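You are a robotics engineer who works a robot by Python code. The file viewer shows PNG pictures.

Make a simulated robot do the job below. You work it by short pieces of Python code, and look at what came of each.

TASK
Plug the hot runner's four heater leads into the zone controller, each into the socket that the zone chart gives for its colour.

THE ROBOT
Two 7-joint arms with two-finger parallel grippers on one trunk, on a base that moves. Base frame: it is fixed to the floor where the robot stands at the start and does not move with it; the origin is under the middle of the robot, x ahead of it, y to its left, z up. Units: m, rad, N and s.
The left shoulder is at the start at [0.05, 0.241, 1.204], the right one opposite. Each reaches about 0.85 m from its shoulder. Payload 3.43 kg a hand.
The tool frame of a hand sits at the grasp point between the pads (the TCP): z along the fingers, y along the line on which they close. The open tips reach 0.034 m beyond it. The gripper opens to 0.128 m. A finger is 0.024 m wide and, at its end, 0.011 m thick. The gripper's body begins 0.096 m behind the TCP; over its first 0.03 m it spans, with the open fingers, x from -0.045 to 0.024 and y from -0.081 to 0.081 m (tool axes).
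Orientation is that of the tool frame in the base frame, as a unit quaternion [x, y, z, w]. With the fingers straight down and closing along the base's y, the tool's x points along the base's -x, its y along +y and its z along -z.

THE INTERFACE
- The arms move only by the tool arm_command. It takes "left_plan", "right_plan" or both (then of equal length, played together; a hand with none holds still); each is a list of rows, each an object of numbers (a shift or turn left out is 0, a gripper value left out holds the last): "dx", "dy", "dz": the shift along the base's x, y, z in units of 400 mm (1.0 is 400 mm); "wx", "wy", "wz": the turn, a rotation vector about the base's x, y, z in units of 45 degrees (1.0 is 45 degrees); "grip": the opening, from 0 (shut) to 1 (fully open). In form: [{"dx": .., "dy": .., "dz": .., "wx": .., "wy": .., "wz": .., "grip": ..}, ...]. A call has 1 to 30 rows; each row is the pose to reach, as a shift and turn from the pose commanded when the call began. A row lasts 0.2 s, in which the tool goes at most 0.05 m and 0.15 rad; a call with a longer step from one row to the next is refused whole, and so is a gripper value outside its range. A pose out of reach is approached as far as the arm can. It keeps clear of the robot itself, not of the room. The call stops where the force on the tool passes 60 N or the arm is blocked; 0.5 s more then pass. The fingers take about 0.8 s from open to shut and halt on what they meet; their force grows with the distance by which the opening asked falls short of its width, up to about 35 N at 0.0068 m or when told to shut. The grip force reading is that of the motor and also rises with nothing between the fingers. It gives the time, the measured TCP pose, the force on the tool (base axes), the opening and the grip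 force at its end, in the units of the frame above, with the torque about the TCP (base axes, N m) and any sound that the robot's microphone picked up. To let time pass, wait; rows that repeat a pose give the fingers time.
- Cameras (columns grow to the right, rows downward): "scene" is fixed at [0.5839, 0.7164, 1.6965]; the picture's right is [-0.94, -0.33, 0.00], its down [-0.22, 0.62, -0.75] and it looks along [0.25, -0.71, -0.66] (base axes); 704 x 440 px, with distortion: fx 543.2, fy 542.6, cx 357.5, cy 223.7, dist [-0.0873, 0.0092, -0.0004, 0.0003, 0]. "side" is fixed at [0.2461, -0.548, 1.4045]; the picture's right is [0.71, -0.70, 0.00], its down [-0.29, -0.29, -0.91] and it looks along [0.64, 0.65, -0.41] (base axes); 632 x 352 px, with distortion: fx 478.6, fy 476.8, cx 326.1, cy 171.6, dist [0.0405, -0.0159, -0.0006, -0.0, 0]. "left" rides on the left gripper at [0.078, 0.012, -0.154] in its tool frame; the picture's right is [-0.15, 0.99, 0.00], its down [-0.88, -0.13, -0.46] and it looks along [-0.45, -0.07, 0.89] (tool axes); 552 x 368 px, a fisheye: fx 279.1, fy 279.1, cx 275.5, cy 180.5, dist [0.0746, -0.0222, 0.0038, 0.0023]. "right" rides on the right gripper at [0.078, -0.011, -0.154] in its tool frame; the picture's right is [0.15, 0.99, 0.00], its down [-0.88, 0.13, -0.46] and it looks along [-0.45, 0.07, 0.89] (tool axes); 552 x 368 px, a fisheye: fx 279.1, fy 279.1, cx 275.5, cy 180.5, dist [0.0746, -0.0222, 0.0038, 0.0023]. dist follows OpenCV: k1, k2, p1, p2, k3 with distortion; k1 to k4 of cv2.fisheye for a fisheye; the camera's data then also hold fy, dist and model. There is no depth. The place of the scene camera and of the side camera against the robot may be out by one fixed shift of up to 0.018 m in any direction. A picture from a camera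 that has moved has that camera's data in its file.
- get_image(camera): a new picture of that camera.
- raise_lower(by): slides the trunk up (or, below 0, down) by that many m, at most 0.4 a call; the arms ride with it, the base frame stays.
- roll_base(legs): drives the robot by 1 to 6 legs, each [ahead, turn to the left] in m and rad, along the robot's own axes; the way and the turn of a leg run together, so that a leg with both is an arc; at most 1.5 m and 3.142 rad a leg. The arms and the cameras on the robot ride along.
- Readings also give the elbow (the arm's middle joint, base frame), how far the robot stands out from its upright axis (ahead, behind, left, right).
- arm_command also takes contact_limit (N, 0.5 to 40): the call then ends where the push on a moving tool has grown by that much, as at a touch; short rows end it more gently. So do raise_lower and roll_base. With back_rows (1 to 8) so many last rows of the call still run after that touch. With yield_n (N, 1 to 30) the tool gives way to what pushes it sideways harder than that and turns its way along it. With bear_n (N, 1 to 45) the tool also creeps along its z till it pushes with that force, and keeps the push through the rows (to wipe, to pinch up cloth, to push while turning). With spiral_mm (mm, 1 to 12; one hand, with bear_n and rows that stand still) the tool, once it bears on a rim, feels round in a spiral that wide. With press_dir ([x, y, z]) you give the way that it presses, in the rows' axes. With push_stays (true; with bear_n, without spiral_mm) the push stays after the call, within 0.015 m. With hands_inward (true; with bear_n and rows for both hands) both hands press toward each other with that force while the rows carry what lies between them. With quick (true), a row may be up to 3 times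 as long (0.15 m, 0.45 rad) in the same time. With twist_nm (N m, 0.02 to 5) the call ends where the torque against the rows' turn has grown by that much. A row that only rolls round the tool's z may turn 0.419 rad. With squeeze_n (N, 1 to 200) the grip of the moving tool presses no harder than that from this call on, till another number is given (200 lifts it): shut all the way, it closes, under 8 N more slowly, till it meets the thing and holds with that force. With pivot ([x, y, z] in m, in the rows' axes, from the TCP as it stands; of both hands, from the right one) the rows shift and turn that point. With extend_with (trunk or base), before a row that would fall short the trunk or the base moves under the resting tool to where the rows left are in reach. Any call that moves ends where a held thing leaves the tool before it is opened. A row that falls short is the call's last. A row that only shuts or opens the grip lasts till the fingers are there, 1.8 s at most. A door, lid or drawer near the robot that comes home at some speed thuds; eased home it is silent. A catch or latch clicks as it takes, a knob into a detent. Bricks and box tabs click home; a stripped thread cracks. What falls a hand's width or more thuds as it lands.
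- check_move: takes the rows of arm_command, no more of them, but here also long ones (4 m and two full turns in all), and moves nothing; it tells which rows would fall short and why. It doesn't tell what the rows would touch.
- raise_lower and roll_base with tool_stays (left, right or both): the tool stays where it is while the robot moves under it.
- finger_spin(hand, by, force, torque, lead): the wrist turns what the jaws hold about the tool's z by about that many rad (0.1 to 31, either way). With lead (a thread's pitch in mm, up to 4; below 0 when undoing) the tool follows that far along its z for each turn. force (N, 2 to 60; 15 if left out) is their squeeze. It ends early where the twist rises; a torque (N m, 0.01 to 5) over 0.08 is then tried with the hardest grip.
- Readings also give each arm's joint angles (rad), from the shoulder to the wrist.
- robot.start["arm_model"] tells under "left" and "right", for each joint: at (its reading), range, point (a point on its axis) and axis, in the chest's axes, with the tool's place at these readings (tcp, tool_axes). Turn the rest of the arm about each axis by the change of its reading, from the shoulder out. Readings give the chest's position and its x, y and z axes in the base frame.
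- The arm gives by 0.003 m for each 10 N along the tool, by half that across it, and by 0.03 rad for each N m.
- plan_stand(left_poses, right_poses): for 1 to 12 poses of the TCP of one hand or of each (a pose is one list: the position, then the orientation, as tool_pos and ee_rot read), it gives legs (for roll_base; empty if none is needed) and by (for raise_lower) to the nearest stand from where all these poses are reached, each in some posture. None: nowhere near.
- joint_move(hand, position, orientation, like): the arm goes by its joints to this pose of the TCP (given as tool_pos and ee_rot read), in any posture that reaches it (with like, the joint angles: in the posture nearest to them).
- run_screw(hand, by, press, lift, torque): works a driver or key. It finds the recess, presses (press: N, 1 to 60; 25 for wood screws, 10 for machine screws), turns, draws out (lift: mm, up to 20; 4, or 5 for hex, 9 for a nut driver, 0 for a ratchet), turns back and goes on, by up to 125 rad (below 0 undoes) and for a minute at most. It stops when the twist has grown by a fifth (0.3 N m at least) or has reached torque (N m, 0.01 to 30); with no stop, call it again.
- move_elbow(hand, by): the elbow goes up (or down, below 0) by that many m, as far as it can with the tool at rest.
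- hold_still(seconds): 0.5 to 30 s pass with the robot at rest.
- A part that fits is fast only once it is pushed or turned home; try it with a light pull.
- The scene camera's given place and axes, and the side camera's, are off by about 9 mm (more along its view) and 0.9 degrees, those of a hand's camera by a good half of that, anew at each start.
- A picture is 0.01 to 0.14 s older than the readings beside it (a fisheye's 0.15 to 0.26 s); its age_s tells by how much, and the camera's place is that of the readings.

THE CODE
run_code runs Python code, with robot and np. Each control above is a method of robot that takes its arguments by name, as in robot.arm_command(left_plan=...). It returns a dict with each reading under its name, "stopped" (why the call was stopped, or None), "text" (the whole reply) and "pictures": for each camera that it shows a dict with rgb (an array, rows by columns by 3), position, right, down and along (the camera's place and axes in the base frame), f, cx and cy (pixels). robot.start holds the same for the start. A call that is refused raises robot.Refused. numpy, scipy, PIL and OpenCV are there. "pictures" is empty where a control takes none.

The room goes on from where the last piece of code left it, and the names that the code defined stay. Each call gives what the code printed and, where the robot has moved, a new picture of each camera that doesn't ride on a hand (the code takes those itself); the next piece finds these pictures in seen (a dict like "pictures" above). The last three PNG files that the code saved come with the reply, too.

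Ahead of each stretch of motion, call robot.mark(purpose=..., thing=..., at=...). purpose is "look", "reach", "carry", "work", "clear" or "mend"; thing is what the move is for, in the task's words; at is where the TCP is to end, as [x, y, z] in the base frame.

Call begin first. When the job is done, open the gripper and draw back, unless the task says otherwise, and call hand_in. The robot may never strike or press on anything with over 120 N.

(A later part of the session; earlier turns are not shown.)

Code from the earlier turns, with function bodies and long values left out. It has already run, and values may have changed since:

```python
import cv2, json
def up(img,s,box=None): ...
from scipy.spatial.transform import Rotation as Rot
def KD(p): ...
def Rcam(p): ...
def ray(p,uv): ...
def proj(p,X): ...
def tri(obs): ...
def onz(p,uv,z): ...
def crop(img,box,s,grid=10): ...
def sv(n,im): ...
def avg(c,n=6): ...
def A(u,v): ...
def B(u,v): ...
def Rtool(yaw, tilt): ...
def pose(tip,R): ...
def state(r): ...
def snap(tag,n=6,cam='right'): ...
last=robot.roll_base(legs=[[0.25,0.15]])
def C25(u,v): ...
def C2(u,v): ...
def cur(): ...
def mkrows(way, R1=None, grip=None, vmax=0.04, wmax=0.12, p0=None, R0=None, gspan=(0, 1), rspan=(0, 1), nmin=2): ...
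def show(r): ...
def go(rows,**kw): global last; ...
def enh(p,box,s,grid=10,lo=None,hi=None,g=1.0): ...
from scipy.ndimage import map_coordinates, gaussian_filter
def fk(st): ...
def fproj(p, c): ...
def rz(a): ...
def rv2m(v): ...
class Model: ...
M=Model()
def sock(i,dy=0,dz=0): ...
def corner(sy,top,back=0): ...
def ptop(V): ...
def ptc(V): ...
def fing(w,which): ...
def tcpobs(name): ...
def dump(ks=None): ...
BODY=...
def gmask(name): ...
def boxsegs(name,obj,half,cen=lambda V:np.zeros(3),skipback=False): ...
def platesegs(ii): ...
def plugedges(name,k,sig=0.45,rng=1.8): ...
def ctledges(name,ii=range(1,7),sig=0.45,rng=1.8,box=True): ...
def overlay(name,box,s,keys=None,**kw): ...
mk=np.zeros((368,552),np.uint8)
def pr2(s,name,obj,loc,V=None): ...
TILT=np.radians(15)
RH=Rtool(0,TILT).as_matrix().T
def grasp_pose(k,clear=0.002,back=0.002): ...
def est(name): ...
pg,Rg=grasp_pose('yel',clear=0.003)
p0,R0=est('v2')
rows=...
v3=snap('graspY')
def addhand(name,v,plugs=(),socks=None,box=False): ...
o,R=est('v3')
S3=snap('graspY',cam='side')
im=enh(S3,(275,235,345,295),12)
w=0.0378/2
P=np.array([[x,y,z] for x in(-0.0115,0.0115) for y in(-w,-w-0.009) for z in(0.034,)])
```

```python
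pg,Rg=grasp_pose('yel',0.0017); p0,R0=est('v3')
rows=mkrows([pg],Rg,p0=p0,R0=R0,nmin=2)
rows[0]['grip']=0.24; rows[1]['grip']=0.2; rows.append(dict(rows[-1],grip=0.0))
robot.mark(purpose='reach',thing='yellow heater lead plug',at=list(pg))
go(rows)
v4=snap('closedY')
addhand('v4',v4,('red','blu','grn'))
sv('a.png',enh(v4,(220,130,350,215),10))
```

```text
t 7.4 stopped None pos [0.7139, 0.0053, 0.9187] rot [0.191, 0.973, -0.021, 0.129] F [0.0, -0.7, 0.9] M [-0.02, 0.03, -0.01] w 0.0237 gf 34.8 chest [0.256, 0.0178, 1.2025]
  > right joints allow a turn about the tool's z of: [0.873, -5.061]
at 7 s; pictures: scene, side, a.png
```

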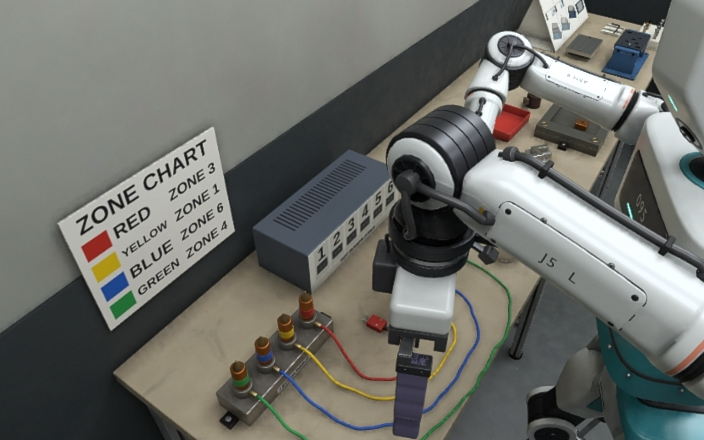

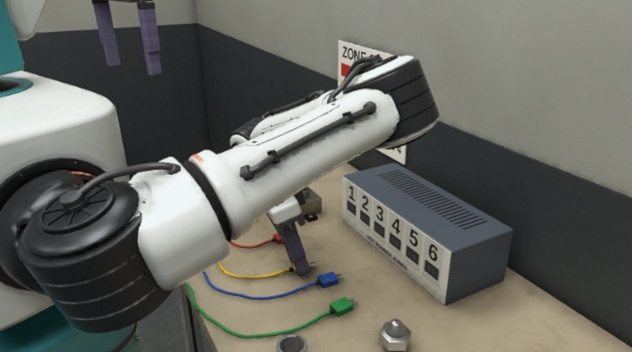

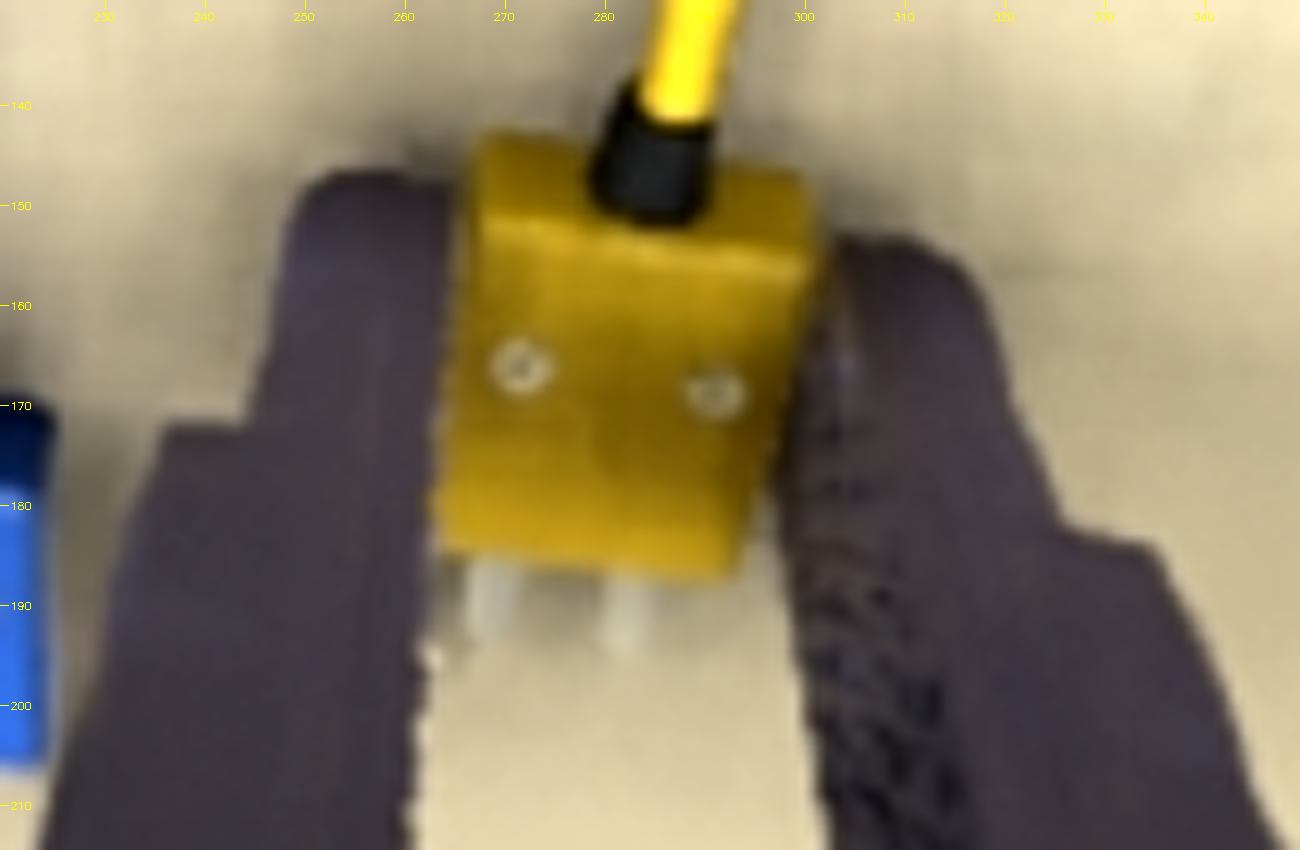

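```python
M.add('pp',[0.012,-0.0045,0.0072],[0.003,0.002,0.002])   # pin length, screw x, screw y
def pintips(V): return np.array([[V['pd'][0]/2+V['pp'][0],sg*V['sk'][4],0] for sg in(-1,1)])
def screws(V): return np.array([[V['pp'][1],sg*V['pp'][2],V['pd'][2]/2+0.0003] for sg in(-1,1)])
def pinsegs(V):
    return np.array([[[V['pd'][0]/2+0.0055,sg*V['sk'][4]+e,0],[V['pd'][0]/2+V['pp'][0],sg*V['sk'][4]+e,0]] for sg in(-1,1) for e in(-0.0019,0.0019)])
def addheld(h,name,k):
    o,R=M.tool(name); c=np.r_[M.v[k][:2],M.v['zt'][0]+M.v['pd'][2]/2]; loc=R.T@(c-o); loc[1]=0
    M.add(h,np.r_[loc,0,0,0],[.003,.0008,.003,.02,.05,.02])
    def flat(V):
        X=M.world(h,lambda V:np.array([[0,0,0],[1,0,0],[0,1,0.]]),name,V)
        return np.array([(X[0,2]-V['zt'][0]-V['pd'][2]/2)/0.0002,(X[1,2]-X[0,2])/0.008,(X[2,2]-X[0,2])/0.008])
    M.extra['flat'+h]=flat
def heldedges(name,h,rng=1.6):
    M.edges('e %s %s'%(name,h),name,h,boxsegs(name,h,lambda V:V['pd']/2,skipback=True),sig=0.5,rng=rng,mask=False)
addheld('heldY','v4','yel')
M.pts('s v4','v4','heldY',screws,[(271.6,166.1),(291.1,168.8)],0.3)
M.pts('s v3','v3','yel',screws,[(273.7,167.4),(293.0,170.1)],0.3)
M.pts('s v2','v2','yel',screws,[(272.8,138.7),(288.0,140.9)],0.4)
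M.pts('p v4','v4','heldY',pintips,[(268.4,193),(281.8,194.7)],0.7)
M.pts('p v2','v2','yel',pintips,[(269.8,160.6),(280.6,161.9)],0.7)
for k,q in dict(yel=[(316.5,264.5),(314.8,261.5)],blu=[(343.7,276.8),(341,273.6)],grn=[(357.5,301.7),(353.3,298)],red=[(296.2,234.7),(293.8,231.6)]).items(): M.pts('p side'+k,'side',k,pintips,q,0.6)
M.solve(free=['heldY','pp'],iters=4)
for it in range(2): heldedges('v4','heldY'); M.solve(iters=3)
dump(['zt','ctl','pd','pp','sk','heldY','n_v4']); M.report('v4'); M.report('p ')
sv('a.png',overlay('v4',(220,130,350,215),10))
def sock_pose(i,h,gap):
    # TCP pose that puts the pin tips `gap` in front of the socket plate, on its axis
    V=M.v; a=V['ctl'][2]; S=M.world('ctl',sock(i),None,V)[0]; nn=np.array([np.cos(a),np.sin(a),0])
    Rp=RH@rv2m(V[h][3:]); Rt=rz(a)@Rp.T; c=S-nn*(gap+V['pp'][0]+V['pd'][0]/2)
    return c-Rt@V[h][:3],Rot.from_matrix(Rt),nn
ps,Rs,nn=sock_pose(1,'heldY',0.008); p0,R0=est('v4'); print(ps,Rs.as_quat(),p0)
rowsC=mkrows([p0+[0,0,0.05],ps-0.06*nn+[0,0,0.005],ps],Rs,p0=p0,R0=R0,vmax=0.028,rspan=(0.15,0.9))
print(len(rowsC),robot.check_move(right_plan=rowsC)['text'])
```

```text
zt [0.88] [0.001]
ctl [ 0.8686 -0.083  -0.2564] [0.0009 0.0006 0.0022]
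pd [0.0311 0.024  0.011 ] [0.0001 0.0001 0.0001]
pp [ 0.014  -0.0032  0.0071] [0.0003 0.0001 0.0001]
sk [0.0501 0.048  0.0172 0.0115 0.0055 0.0017] [0.0002 0.0003 0.0001 0.0001 0.0001 0.0002]
heldY [-0.0013 -0.0003  0.0345 -0.0059 -0.0056 -0.0001] [0.0005 0.0002 0.0011 0.0065 0.0062 0.0069]
n_v4 [-0.0007 -0.0004  0.0007 -0.0003  0.0014 -0.0006] [0.0003 0.0004 0.0003 0.0009 0.0011 0.0009]
e v4 red 45 med 0.10 rms 0.21 | e v4 blu 24 med 0.15 rms 0.29 | e v4 grn 43 med 0.10 rms 0.25 | s v4 4 med 0.03 rms 0.13 | p v4 4 med 0.06 rms 0.09 | e v4 heldY 43 med 0.29 rms 0.54 | 
p v4 4 med 0.06 rms 0.09 | p v2 4 med 0.04 rms 0.09 | p sideyel 4 med 0.13 rms 0.18 | p sideblu 4 med 0.05 rms 0.09 | p sidegrn 4 med 0.09 rms 0.13 | p sidered 4 med 0.15 rms 0.27 | 
[0.8527 0.0507 0.9611] [ 0.1271  0.9836 -0.0135  0.1271] [0.7132 0.0052 0.9185]
10 every row is in reach
at 7 s; pictures: scene, side, a.png
```

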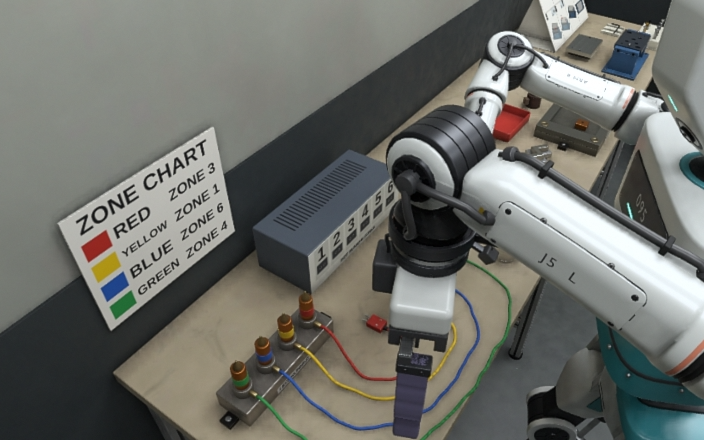

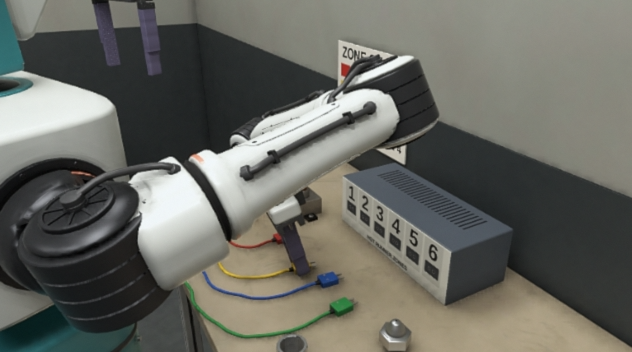

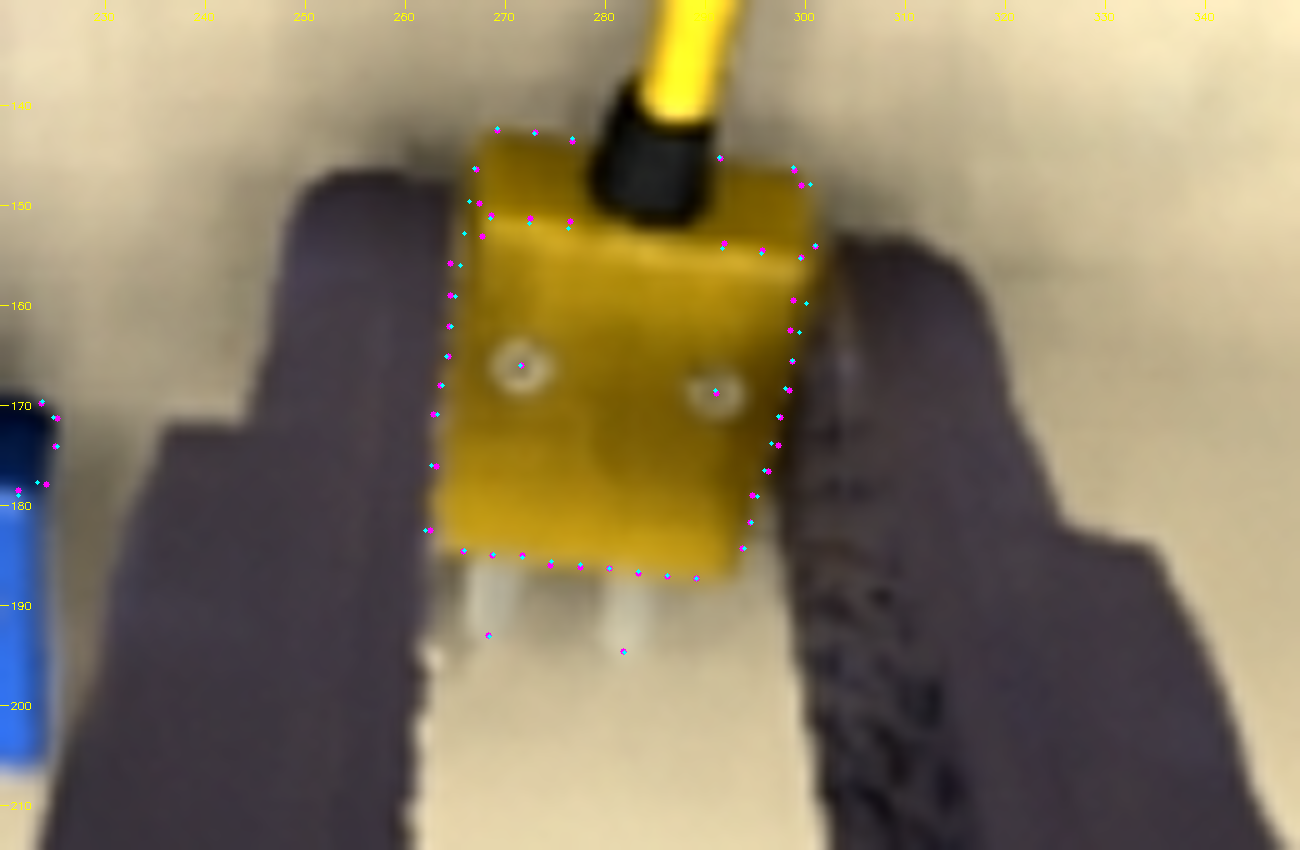

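```python
robot.mark(purpose='carry',thing='yellow heater lead plug to socket 1',at=list(ps))
go(rowsC); print(last['right_joint angles'])
v5=snap('preY'); sv('a.png',up(v5['rgb'],2.5)); sv('b.png',enh(v5,(220,130,350,235),9,g=0.7))
```

```text
t 9.7 stopped None pos [0.8546, 0.0506, 0.962] rot [0.131, 0.984, -0.014, 0.123] F [-0.4, -0.4, -0.9] M [-0.01, 0.0, 0.02] w 0.0237 gf 35.1 chest [0.2564, 0.0182, 1.2047]
  > right joints allow a turn about the tool's z of: [1.571, -4.363]
[1.742, 0.127, -1.923, 1.145, 1.616, -1.297, 1.428]
at 10 s; pictures: scene, side, a.png, b.png
```

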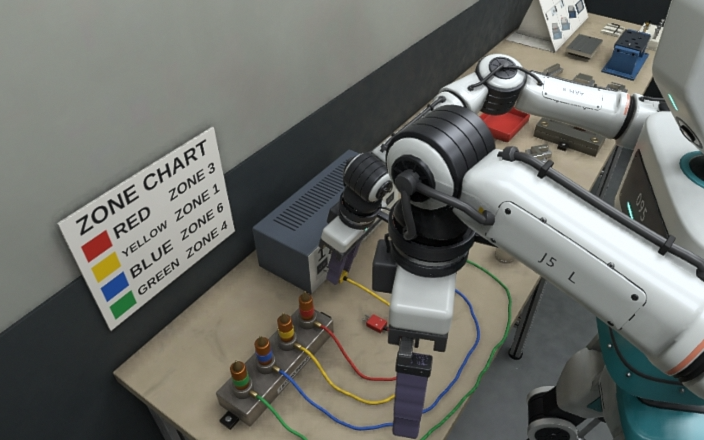

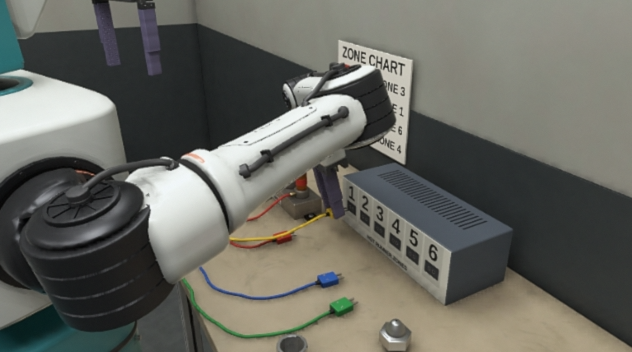

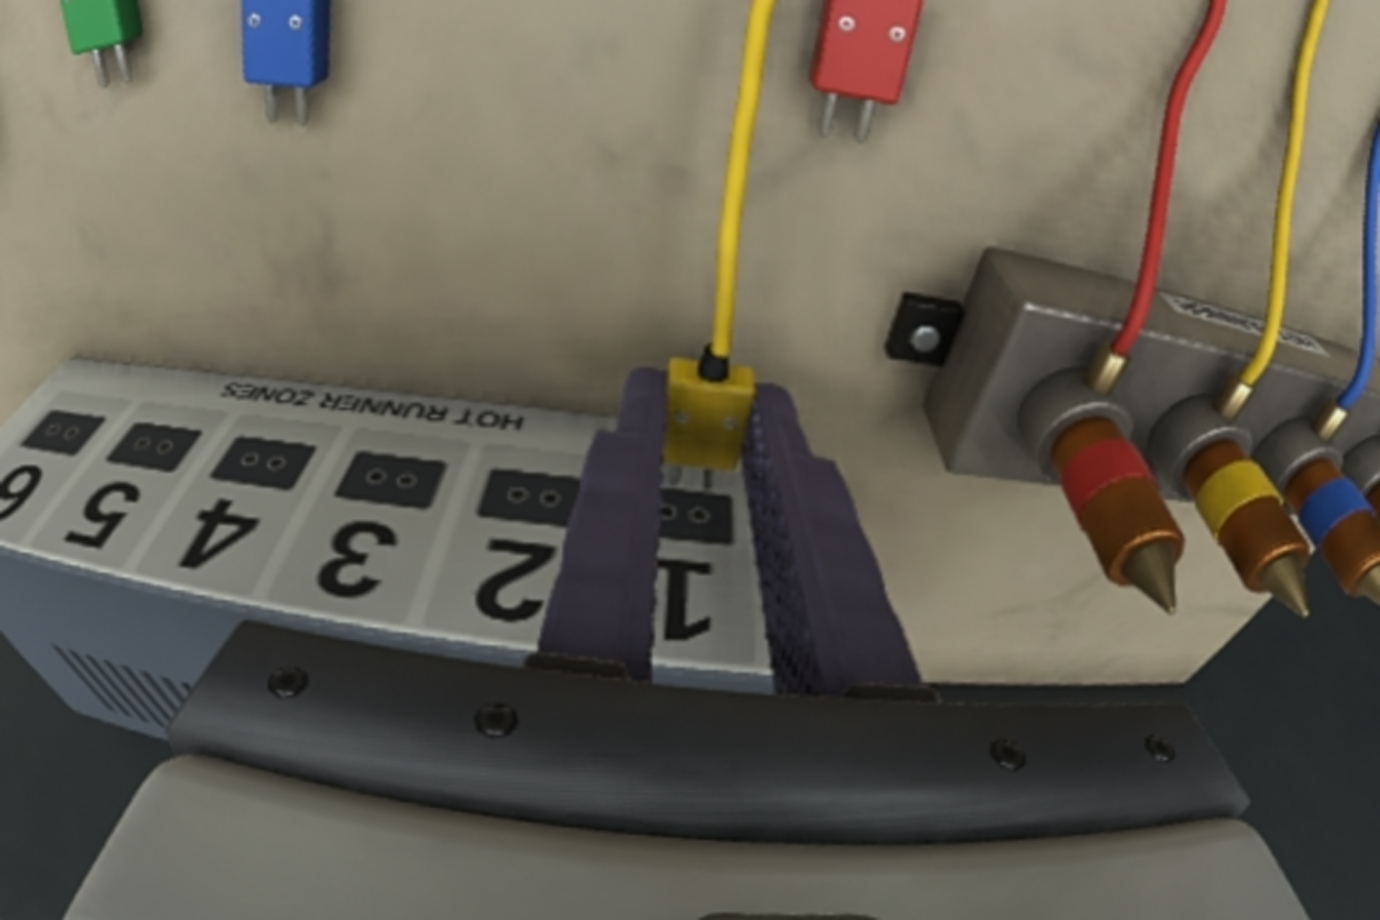

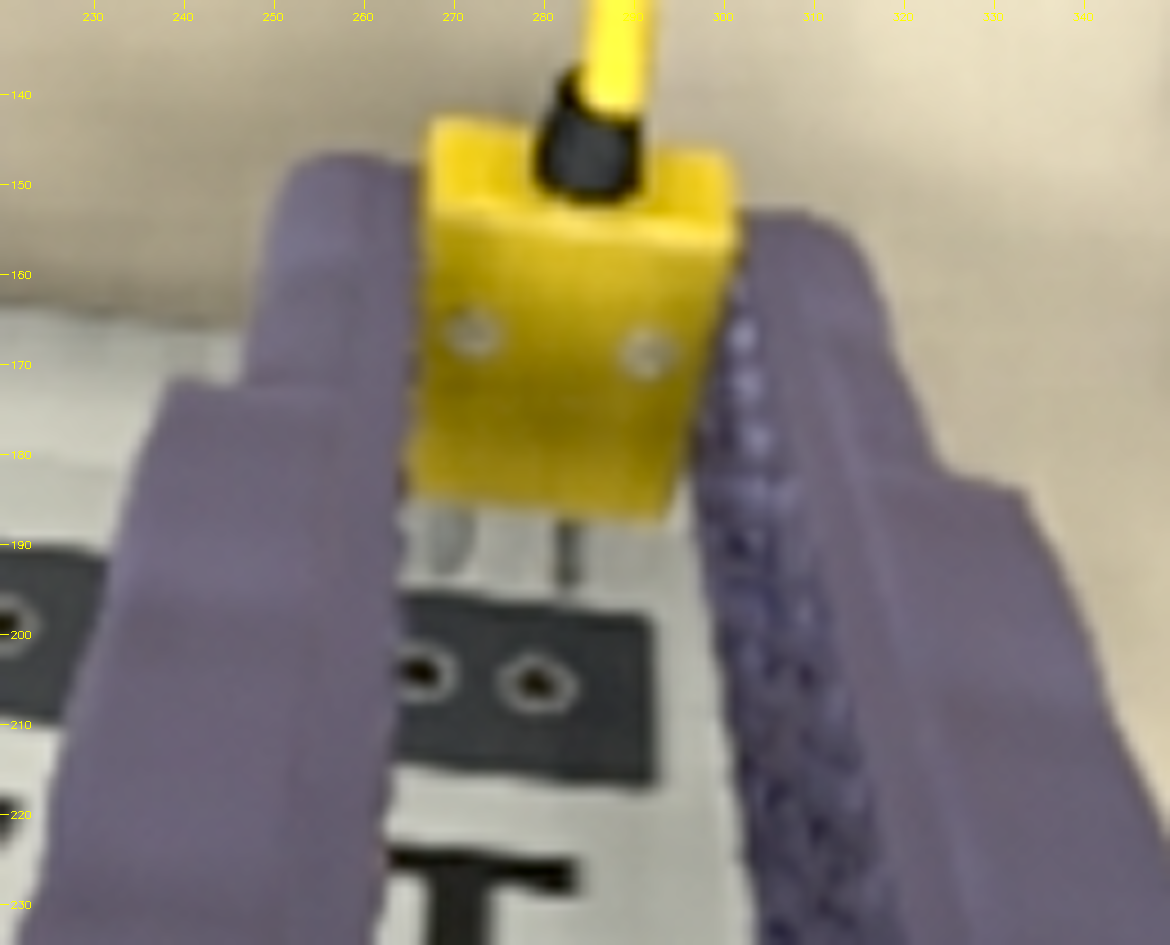

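```python
def ringfit(name,obj,loc,ax1,ax2,rad,search=2.0,mask=True,bright=True):
    # centre of a bright ring with dark middle, by correlation with an elliptical template
    p=M.views[name]; g=p['f32'].mean(2) if obj=='ctl' else p['f32'].min(2)
    u=M.pr(name,obj,loc)[0]; e1=M.pr(name,obj,lambda V:loc(V)+np.array(ax1)*1e-3)[0]-u; e2=M.pr(name,obj,lambda V:loc(V)+np.array(ax2)*1e-3)[0]-u
    if not(8<u[0]<544 and 8<u[1]<360): return None
    gx=np.arange(-rad*1.6,rad*1.6+.01,0.4); X,Y=np.meshgrid(gx,gx); r=np.hypot(X,Y); ok=r<rad*1.6; X,Y,r=X[ok],Y[ok],r[ok]
    T=np.exp(-0.5*((r-rad)/0.8)**2)-(0.9*np.exp(-0.5*(r/1.3)**2) if obj=='ctl' else -0.6*np.exp(-0.5*(r/1.0)**2)); T-=T.mean(); T/=np.linalg.norm(T)
    Q=u+X[:,None]*e1+Y[:,None]*e2
    if mask and p['mask'][int(round(u[1])),int(round(u[0]))]: return None
    def sc(d):
        z=map_coordinates(g,[Q[:,1]+d[1],Q[:,0]+d[0]],order=1); z=z-z.mean(); return (z@T)/(np.linalg.norm(z)+1e-9)
    best=max(((sc((a,b)),a,b) for a in np.arange(-search,search+.01,.5) for b in np.arange(-search,search+.01,.5)))
    best=max(((sc((best[1]+a,best[2]+b)),best[1]+a,best[2]+b) for a in np.arange(-.5,.51,.1) for b in np.arange(-.5,.51,.1)))
    return (u+np.array(best[1:]),best[0]) if best[0]>0.6 else None
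def holes(name,ii):
    for i in ii:
        for sg,s_ in((-1,'R'),(1,'L')):
            r=ringfit(name,'ctl',sock(i,sg),(0,1,0),(0,0,1),2.9)
            if r is not None: M.pts('h %s %d%s'%(name,i,s_),name,'ctl',sock(i,sg),r[0],0.25)
def screwobs(name,h):
    for j in(0,1):
        loc=lambda V,j=j:screws(V)[j:j+1]
        r=ringfit(name,h,loc,(1,0,0),(0,1,0),1.3,mask=False)
        if r is not None: M.pts('s %s %s%d'%(name,h,j),name,h,loc,r[0],0.3)
def reheld(h2,h):
    M.add(h2,M.v[h],[.01]*3+[.2]*3)
    M.extra['tie'+h2]=lambda V:(V[h2]-V[h])/np.array([.0002,.0006,.0002,.006,.015,.006])
def align(name,h,i):
    V=M.v; a=V['ctl'][2]; Rc=rz(a)
    T=M.world(h,pintips,name,V); Hh=np.array([M.world('ctl',sock(i,sg),None,V)[0] for sg in(-1,1)])
    ax=M.world(h,lambda V:np.vstack([np.zeros(3),np.eye(3)]),name,V); Rp=(ax[1:]-ax[0]).T
    print('pin tips minus holes (in, left, up) mm',((T-Hh)@Rc*1000).round(2).tolist(),'plug rot vs socket',cv2.Rodrigues(Rc.T@Rp)[0].ravel())
addhand('v5',v5,('red','blu','grn'),range(1,7),box=True)
reheld('heldY2','heldY')
holes('v5',range(1,7)); M.pts('h v5 1R','v5','ctl',sock(1,-1),(266.1,204.1),0.3)
M.pts('p v5','v5','heldY2',pintips,[(269.2,193.2),(282.4,194.9)],0.7)
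screwobs('v5','heldY2')
for it in range(2):
    heldedges('v5','heldY2'); ctledges('v5',rng=1.5); M.solve(iters=3)
dump(['zt','ctl','pd','pp','sk','po','m_right','heldY','heldY2','n_v5']); M.report('v5'); align('v5','heldY2',1)
sv('a.png',overlay('v5',(0,130,340,280),4,g=0.7))
```

```text
zt [0.8797] [0.001]
ctl [ 0.8698 -0.0847 -0.2605] [0.0008 0.0005 0.0019]
pd [0.0313 0.0242 0.0111] [0.0001 0.0001 0.0001]
pp [ 0.0142 -0.0032  0.007 ] [0.0003 0.0001 0.0001]
sk [0.0504 0.0485 0.0172 0.0116 0.0056 0.0017] [0.0001 0.0002 0.0001 0.0001 0.0001 0.0002]
po [0.0003] [0.0001]
m_right [-0.0038 -0.0036 -0.0034 -0.0005 -0.      0.0062] [0.0005 0.0005 0.0012 0.0024 0.0026 0.0014]
heldY [-0.0014 -0.0002  0.0348 -0.001  -0.0036  0.0036] [0.0005 0.0002 0.0011 0.0061 0.006  0.0058]
heldY2 [-0.0016  0.0002  0.0348  0.0017  0.0052  0.0074] [0.0005 0.0002 0.0011 0.0076 0.0094 0.0061]
n_v5 [-0.001   0.0004  0.0004  0.0017  0.0045 -0.0025] [0.0004 0.0004 0.0003 0.0009 0.001  0.0008]
e v5 red 27 med 0.30 rms 0.47 | e v5 blu 35 med 0.16 rms 0.33 | e v5 grn 17 med 0.26 rms 0.47 | e v5 box 28 med 0.39 rms 0.40 | e v5 plates 89 med 0.12 rms 0.18 | h v5 1L 2 med 0.11 rms 0.12 | h v5 2R 2 med 0.07 rms 0.08 | h v5 3R 2 med 0.03 rms 0.04 | h v5 3L 2 med 0.06 rms 0.06 | h v5 4R 2 med 0.14 rms 0.14 | h v5 4L 2 med 0.10 rms 0.12 | h v5 5R 2 med 0.14 rms 0.15 | h v5 5L 2 med 0.07 rms 0.08 | h v5 6R 2 med 0.05 rms 0.06 | h v5 6L 2 med 0.03 rms 0.04 | h v5 1R 2 med 0.10 rms 0.10 | p v5 4 med 0.19 rms 0.29 | s v5 heldY20 2 med 0.32 rms 0.33 | s v5 heldY21 2 med 0.20 rms 0.22 | e v5 heldY2 42 med 0.41 rms 0.70 | 
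pin tips minus holes (in, left, up) mm [[-11.61, 1.31, -1.65], [-11.65, 1.31, -1.56]] plug rot vs socket [0.0085 0.0192 0.0042]
at 10 s; pictures: a.png
```

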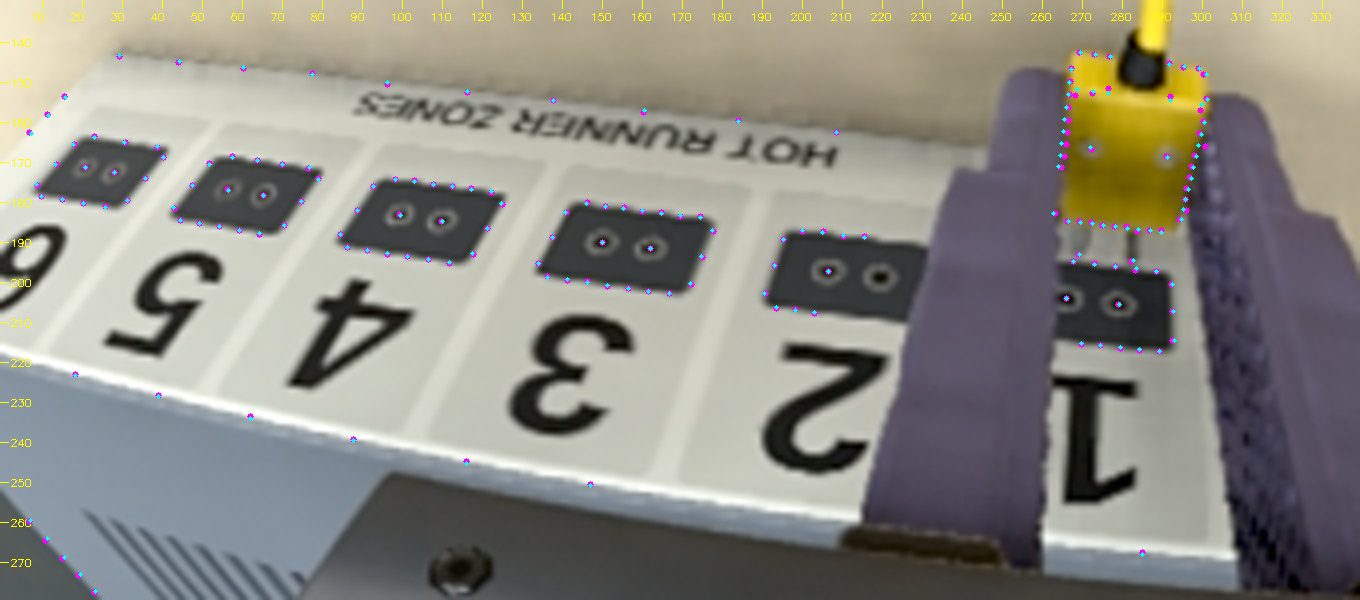

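```python
def addview(s,name,p,cam):
    p['R']=Rcam(p); p['camname']=cam; s.views[name]=p
    if 'f32' not in p: p['f32']=p['rgb'].astype(np.float32)
    if cam in('left','right'): s.add('n_'+name,np.zeros(6),[.0015]*3+[.004]*3)
Model.addview=addview
def tcpobs(name):
    st=M.views[name]['st']; pt=np.array(st['right_tool_pos']); Rt=Rot.from_quat(st['right_ee_rot']).as_matrix()
    def f(V):
        o,R=M.tool(name,V); return np.r_[(o-pt)/0.0012,cv2.Rodrigues(R@Rt.T)[0].ravel()/0.004]
    M.extra['tcp'+name]=f
for k in M.v:
    if k.startswith('n_'):
        M.prior[k]=(np.zeros(6),np.array([.0015]*3+[.004]*3))
        if 'tcp'+k[2:] in M.extra: tcpobs(k[2:])
M.solve(iters=5)
dump(); align('v5','heldY2',1)
for k in M.v:
    if k.startswith('n_'): print(k,M.v[k])
for nme in('v0','v1','v2','v3','v4','v5'):
    o,R=est(nme); st=M.views[nme]['st']; print(nme,'est-read',(o-st['right_tool_pos'])*1000,(R*Rot.from_quat(st['right_ee_rot']).inv()).as_rotvec(),'est-fk',(o-fk(st)[0])*1000,(R*fk(st)[1].inv()).as_rotvec())
S5=snap('preY',cam='side'); C5=snap('preY',cam='scene')
sv('a.png',np.hstack([enh(S5,(315,185,375,235),11),enh(C5,(305,245,365,295),11)]))
```

```text
shift [ 0.0032 -0.0047  0.0095] [0.0039 0.004  0.004 ]
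tm [ 0.0773 -0.0124 -0.1534] [0.0006 0.0006 0.0006]
m_scene [-0.0011  0.0011  0.0011 -0.0097 -0.003  -0.0053] [0.004  0.0038 0.0055 0.0028 0.0031 0.0021]
m_side [ 0.002  -0.0037 -0.0089 -0.0076 -0.0058  0.0063] [0.0038 0.0038 0.0051 0.0027 0.0032 0.0016]
m_left [0.0001 0.0021 0.012  0.0063 0.0023 0.004 ] [0.0021 0.002  0.0031 0.0042 0.0046 0.0038]
m_right [-0.0039 -0.0031 -0.003   0.0006  0.0016  0.0047] [0.0007 0.0007 0.0015 0.0027 0.0029 0.0019]
zt [0.8795] [0.0013]
ctl [ 0.8694 -0.0843 -0.2596] [0.0011 0.0007 0.0024]
cd [0.1651 0.107  0.1385] [0.0005 0.0004 0.0006]
sk [0.0503 0.0481 0.0172 0.0117 0.0056 0.0015] [0.0002 0.0003 0.0001 0.0001 0.0001 0.0002]
pd [0.0312 0.0242 0.0112] [0.0001 0.0001 0.0001]
fg [0.0115 0.0338 0.001 ] [0.0002 0.0005 0.0004]
red [ 0.7644  0.1051 -0.2405] [0.001  0.0006 0.0055]
yel [ 0.7238  0.0016 -0.3868] [0.0009 0.0005 0.0058]
blu [ 0.7322 -0.0607 -0.351 ] [0.0009 0.0006 0.0065]
grn [ 0.6978 -0.1275 -0.1806] [0.0009 0.0007 0.0061]
po [0.0003] [0.0001]
k_scene [ 0.0013  0.0901 -0.1334] [0.0042 0.9785 0.9786]
k_side [-0.0018  0.4095 -0.0923] [0.0042 0.9259 0.9603]
k_left [0.0051 0.2446 0.6455] [0.0039 0.9066 0.9132]
k_right [-0.0023 -0.3009  0.6119] [0.0025 0.799  0.7097]
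pp [ 0.0142 -0.0032  0.007 ] [0.0003 0.0001 0.0001]
heldY [-0.0015 -0.0002  0.035  -0.0016 -0.0046  0.0044] [0.0006 0.0002 0.0013 0.0062 0.0062 0.0059]
heldY2 [-0.0016  0.0003  0.035   0.0009  0.0037  0.0082] [0.0006 0.0002 0.0013 0.0077 0.0095 0.0063]
pin tips minus holes (in, left, up) mm [[-11.6, 1.29, -1.59], [-11.64, 1.29, -1.5]] plug rot vs socket [0.008  0.0187 0.0036]
n_v0 [-0.0004  0.0003  0.0005  0.0001 -0.0029  0.0002]
n_v1 [ 0.0009  0.0005  0.001   0.0026 -0.0025 -0.0013]
n_v2 [ 0.001  -0.0006  0.0003  0.0001  0.     -0.0007]
n_L1 [ 0.001   0.     -0.0007  0.0017  0.0028 -0.0011]
n_v3 [-0.0003 -0.0001 -0.0018  0.0006  0.0011 -0.0012]
n_v4 [-0.0005 -0.0007  0.0005 -0.0005  0.0021  0.0001]
n_v5 [-0.0012  0.0006  0.0003  0.0022  0.0053 -0.003 ]
v0 est-read [ 0.9777 -0.1355  0.3694] [ 0.001  -0.0023  0.0006] est-fk [ 0.3279 -1.3393  1.0683] [ 0.0016 -0.0055  0.002 ]
v1 est-read [ 1.6231 -0.2407  0.7962] [ 0.0016 -0.0044 -0.0009] est-fk [1.5368 0.7062 1.4713] [ 0.0023 -0.0051 -0.0002]
v2 est-read [ 1.2808 -0.4886  1.4694] [ 0.001   0.0009 -0.0013] est-fk [0.282  0.5172 1.6022] [-0.0017 -0.0007  0.001 ]
v3 est-read [-0.0593  0.3324 -0.7377] [-0.0002  0.0024  0.0018] est-fk [-0.1454  0.769   0.0103] [-0.0009  0.0005  0.0017]
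v4 est-read [-0.2925 -0.4629 -0.3324] [-0.0025 -0.0003  0.0028] est-fk [-0.6385  0.465   0.8316] [-0.0009 -0.0004  0.0021]
v5 est-read [-3.9465  1.0776 -1.8253] [ 0.0025  0.0007 -0.0003] est-fk [-3.5077  0.564  -1.1914] [ 0.0005  0.0028 -0.0007]
at 10 s; pictures: a.png
```

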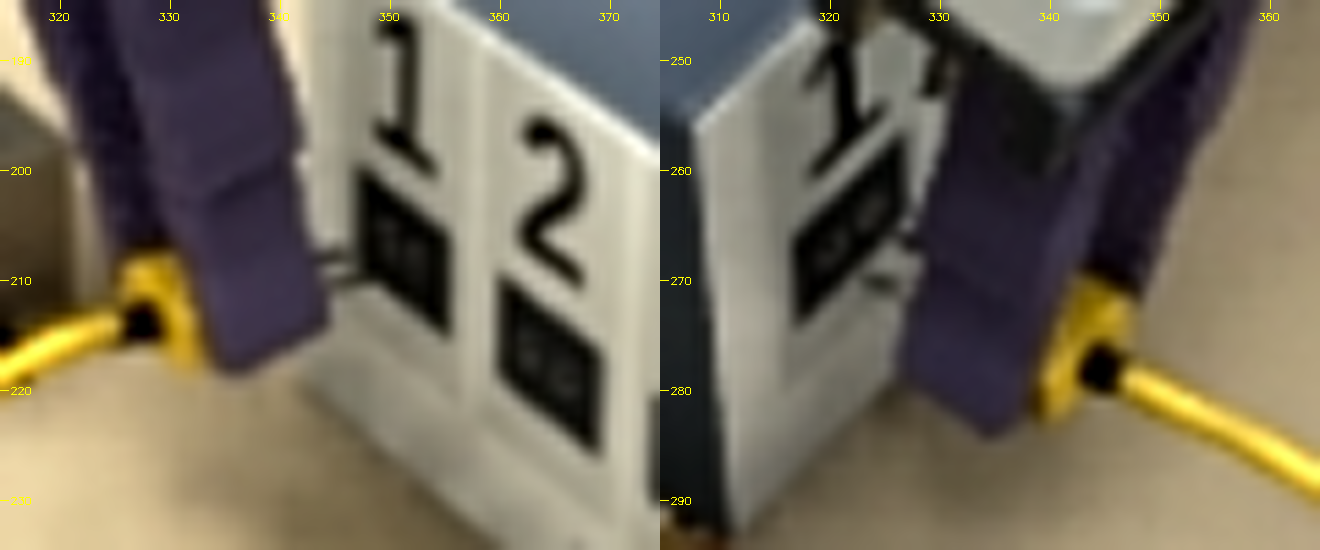

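```python
def wire(p,camname,hname,h,box,s,i):
    p['R']=Rcam(p); p['camname']=camname; M.views['tmp']=p
    im=enh(p,box,s); V=M.v; a,b,c=V['pd']/2; g=V['sk'][4]
    segs=[[(-a,-b,c),(-a,b,c)],[(-a,-b,-c),(-a,b,-c)],[(-a,-b,c),(-a,-b,-c)],[(-a,b,c),(-a,b,-c)],[(a,g,0),(a+V['pp'][0],g,0)],[(a,-g,0),(a+V['pp'][0],-g,0)]]
    X=M.world(h,lambda V:np.array(segs).reshape(-1,3),hname,V); uv=((M.pr('tmp','w',lambda V:X)-box[:2]+.5)*s).astype(int).reshape(-1,2,2)
    for e in uv: cv2.line(im,tuple(map(int,e[0])),tuple(map(int,e[1])),(0,255,255),1)
    for sg in(-1,1):
        u=((M.pr('tmp','ctl',sock(i,sg))[0]-box[:2]+.5)*s).astype(int); cv2.circle(im,tuple(map(int,u)),3,(255,0,0),-1)
    return im
sv('a.png',np.hstack([wire(S5,'side','v5','heldY2',(320,195,360,225),17,1),wire(C5,'scene','v5','heldY2',(312,256,352,286),17,1)]))
```

```text
at 10 s; pictures: a.png
```

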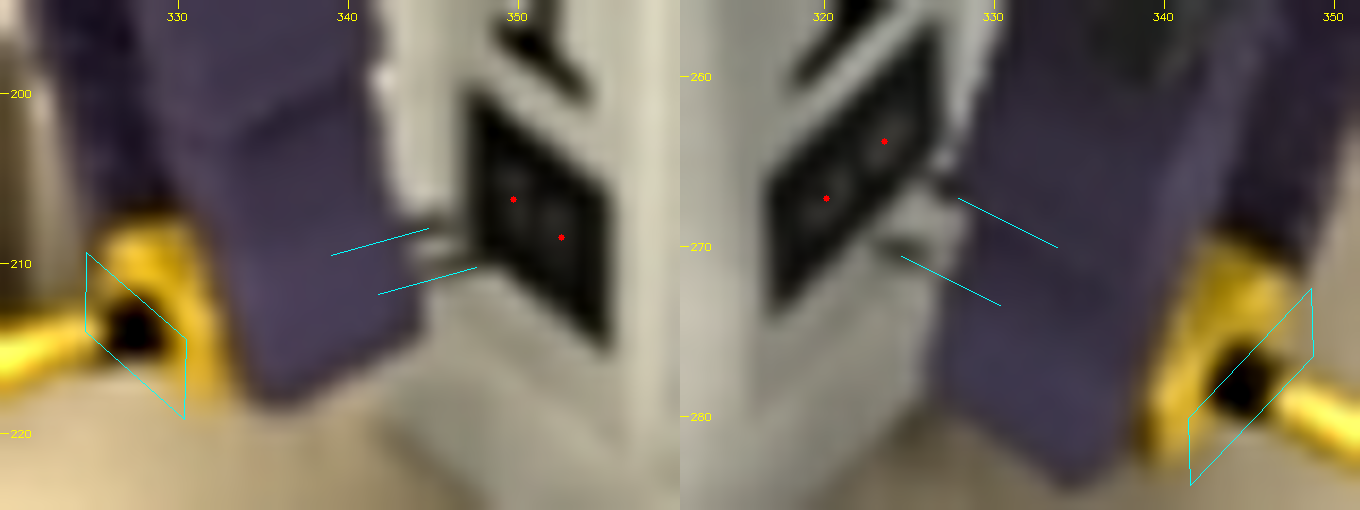

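```python
import time
time.sleep(0.5)
r=robot.get_image(camera='right'); print(r['text'][:600]); print({k:v for k,v in r['pictures']['right'].items() if k!='rgb'}, v5['position'], v5['age_s'])
v6=snap('preY2')
sv('a.png',np.hstack([enh(v5,(245,135,320,225),9,g=0.7),enh(v6,(245,135,320,225),9,g=0.7)]))
print(np.abs(v6['f32']-v5['f32']).mean())
```

```text
taken
{'position': array([0.7398, 0.0676, 1.0897]), 'right': array([ 0.1206,  0.9923, -0.0295]), 'down': array([ 0.7468, -0.0712,  0.6612]), 'along': array([ 0.654 , -0.1018, -0.7496]), 'f': 279.1, 'cx': 275.5, 'cy': 180.5, 'fy': 279.1, 'dist': array([ 0.0746, -0.0222,  0.0038,  0.0023]), 'model': 'fisheye', 'age_s': 0.236} [0.7398 0.0676 1.0897] 0.236
1.7468978
at 10 s; pictures: a.png
```

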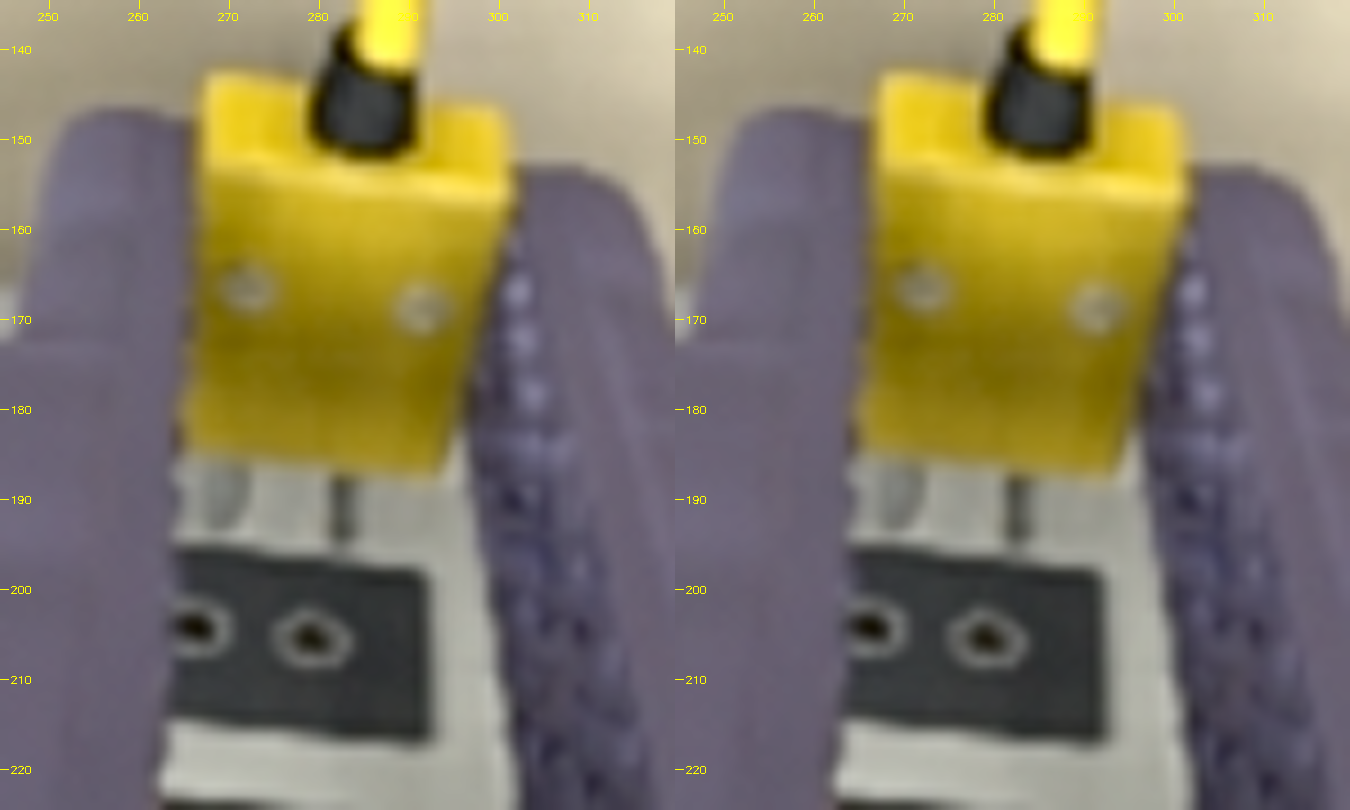

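```python
def wait(s=0.5):
    global last
    last=robot.hold_still(seconds=s); show(last)
wait()
v6=snap('preY2'); print(v6['position'],v6['along'])
S6=snap('preY',cam='side'); C6=snap('preY',cam='scene')
sv('a.png',np.hstack([enh(v5,(245,135,320,225),9,g=0.7),enh(v6,(245,135,320,225),9,g=0.7)]))
sv('b.png',np.hstack([wire(S6,'side','v5','heldY2',(320,195,360,225),17,1),wire(C6,'scene','v5','heldY2',(312,256,352,286),17,1)]))
```

```text
t 10.2 stopped None pos [0.8543, 0.0505, 0.962] rot [0.131, 0.983, -0.014, 0.124] F [0.4, 0.1, 0.6] M [-0.01, -0.02, 0.01] w 0.0237 gf 35.4 chest [0.2564, 0.0182, 1.2047]
[0.7393 0.0676 1.0895] [ 0.655  -0.1022 -0.7486]
at 10 s; pictures: scene, side, a.png, b.png
```

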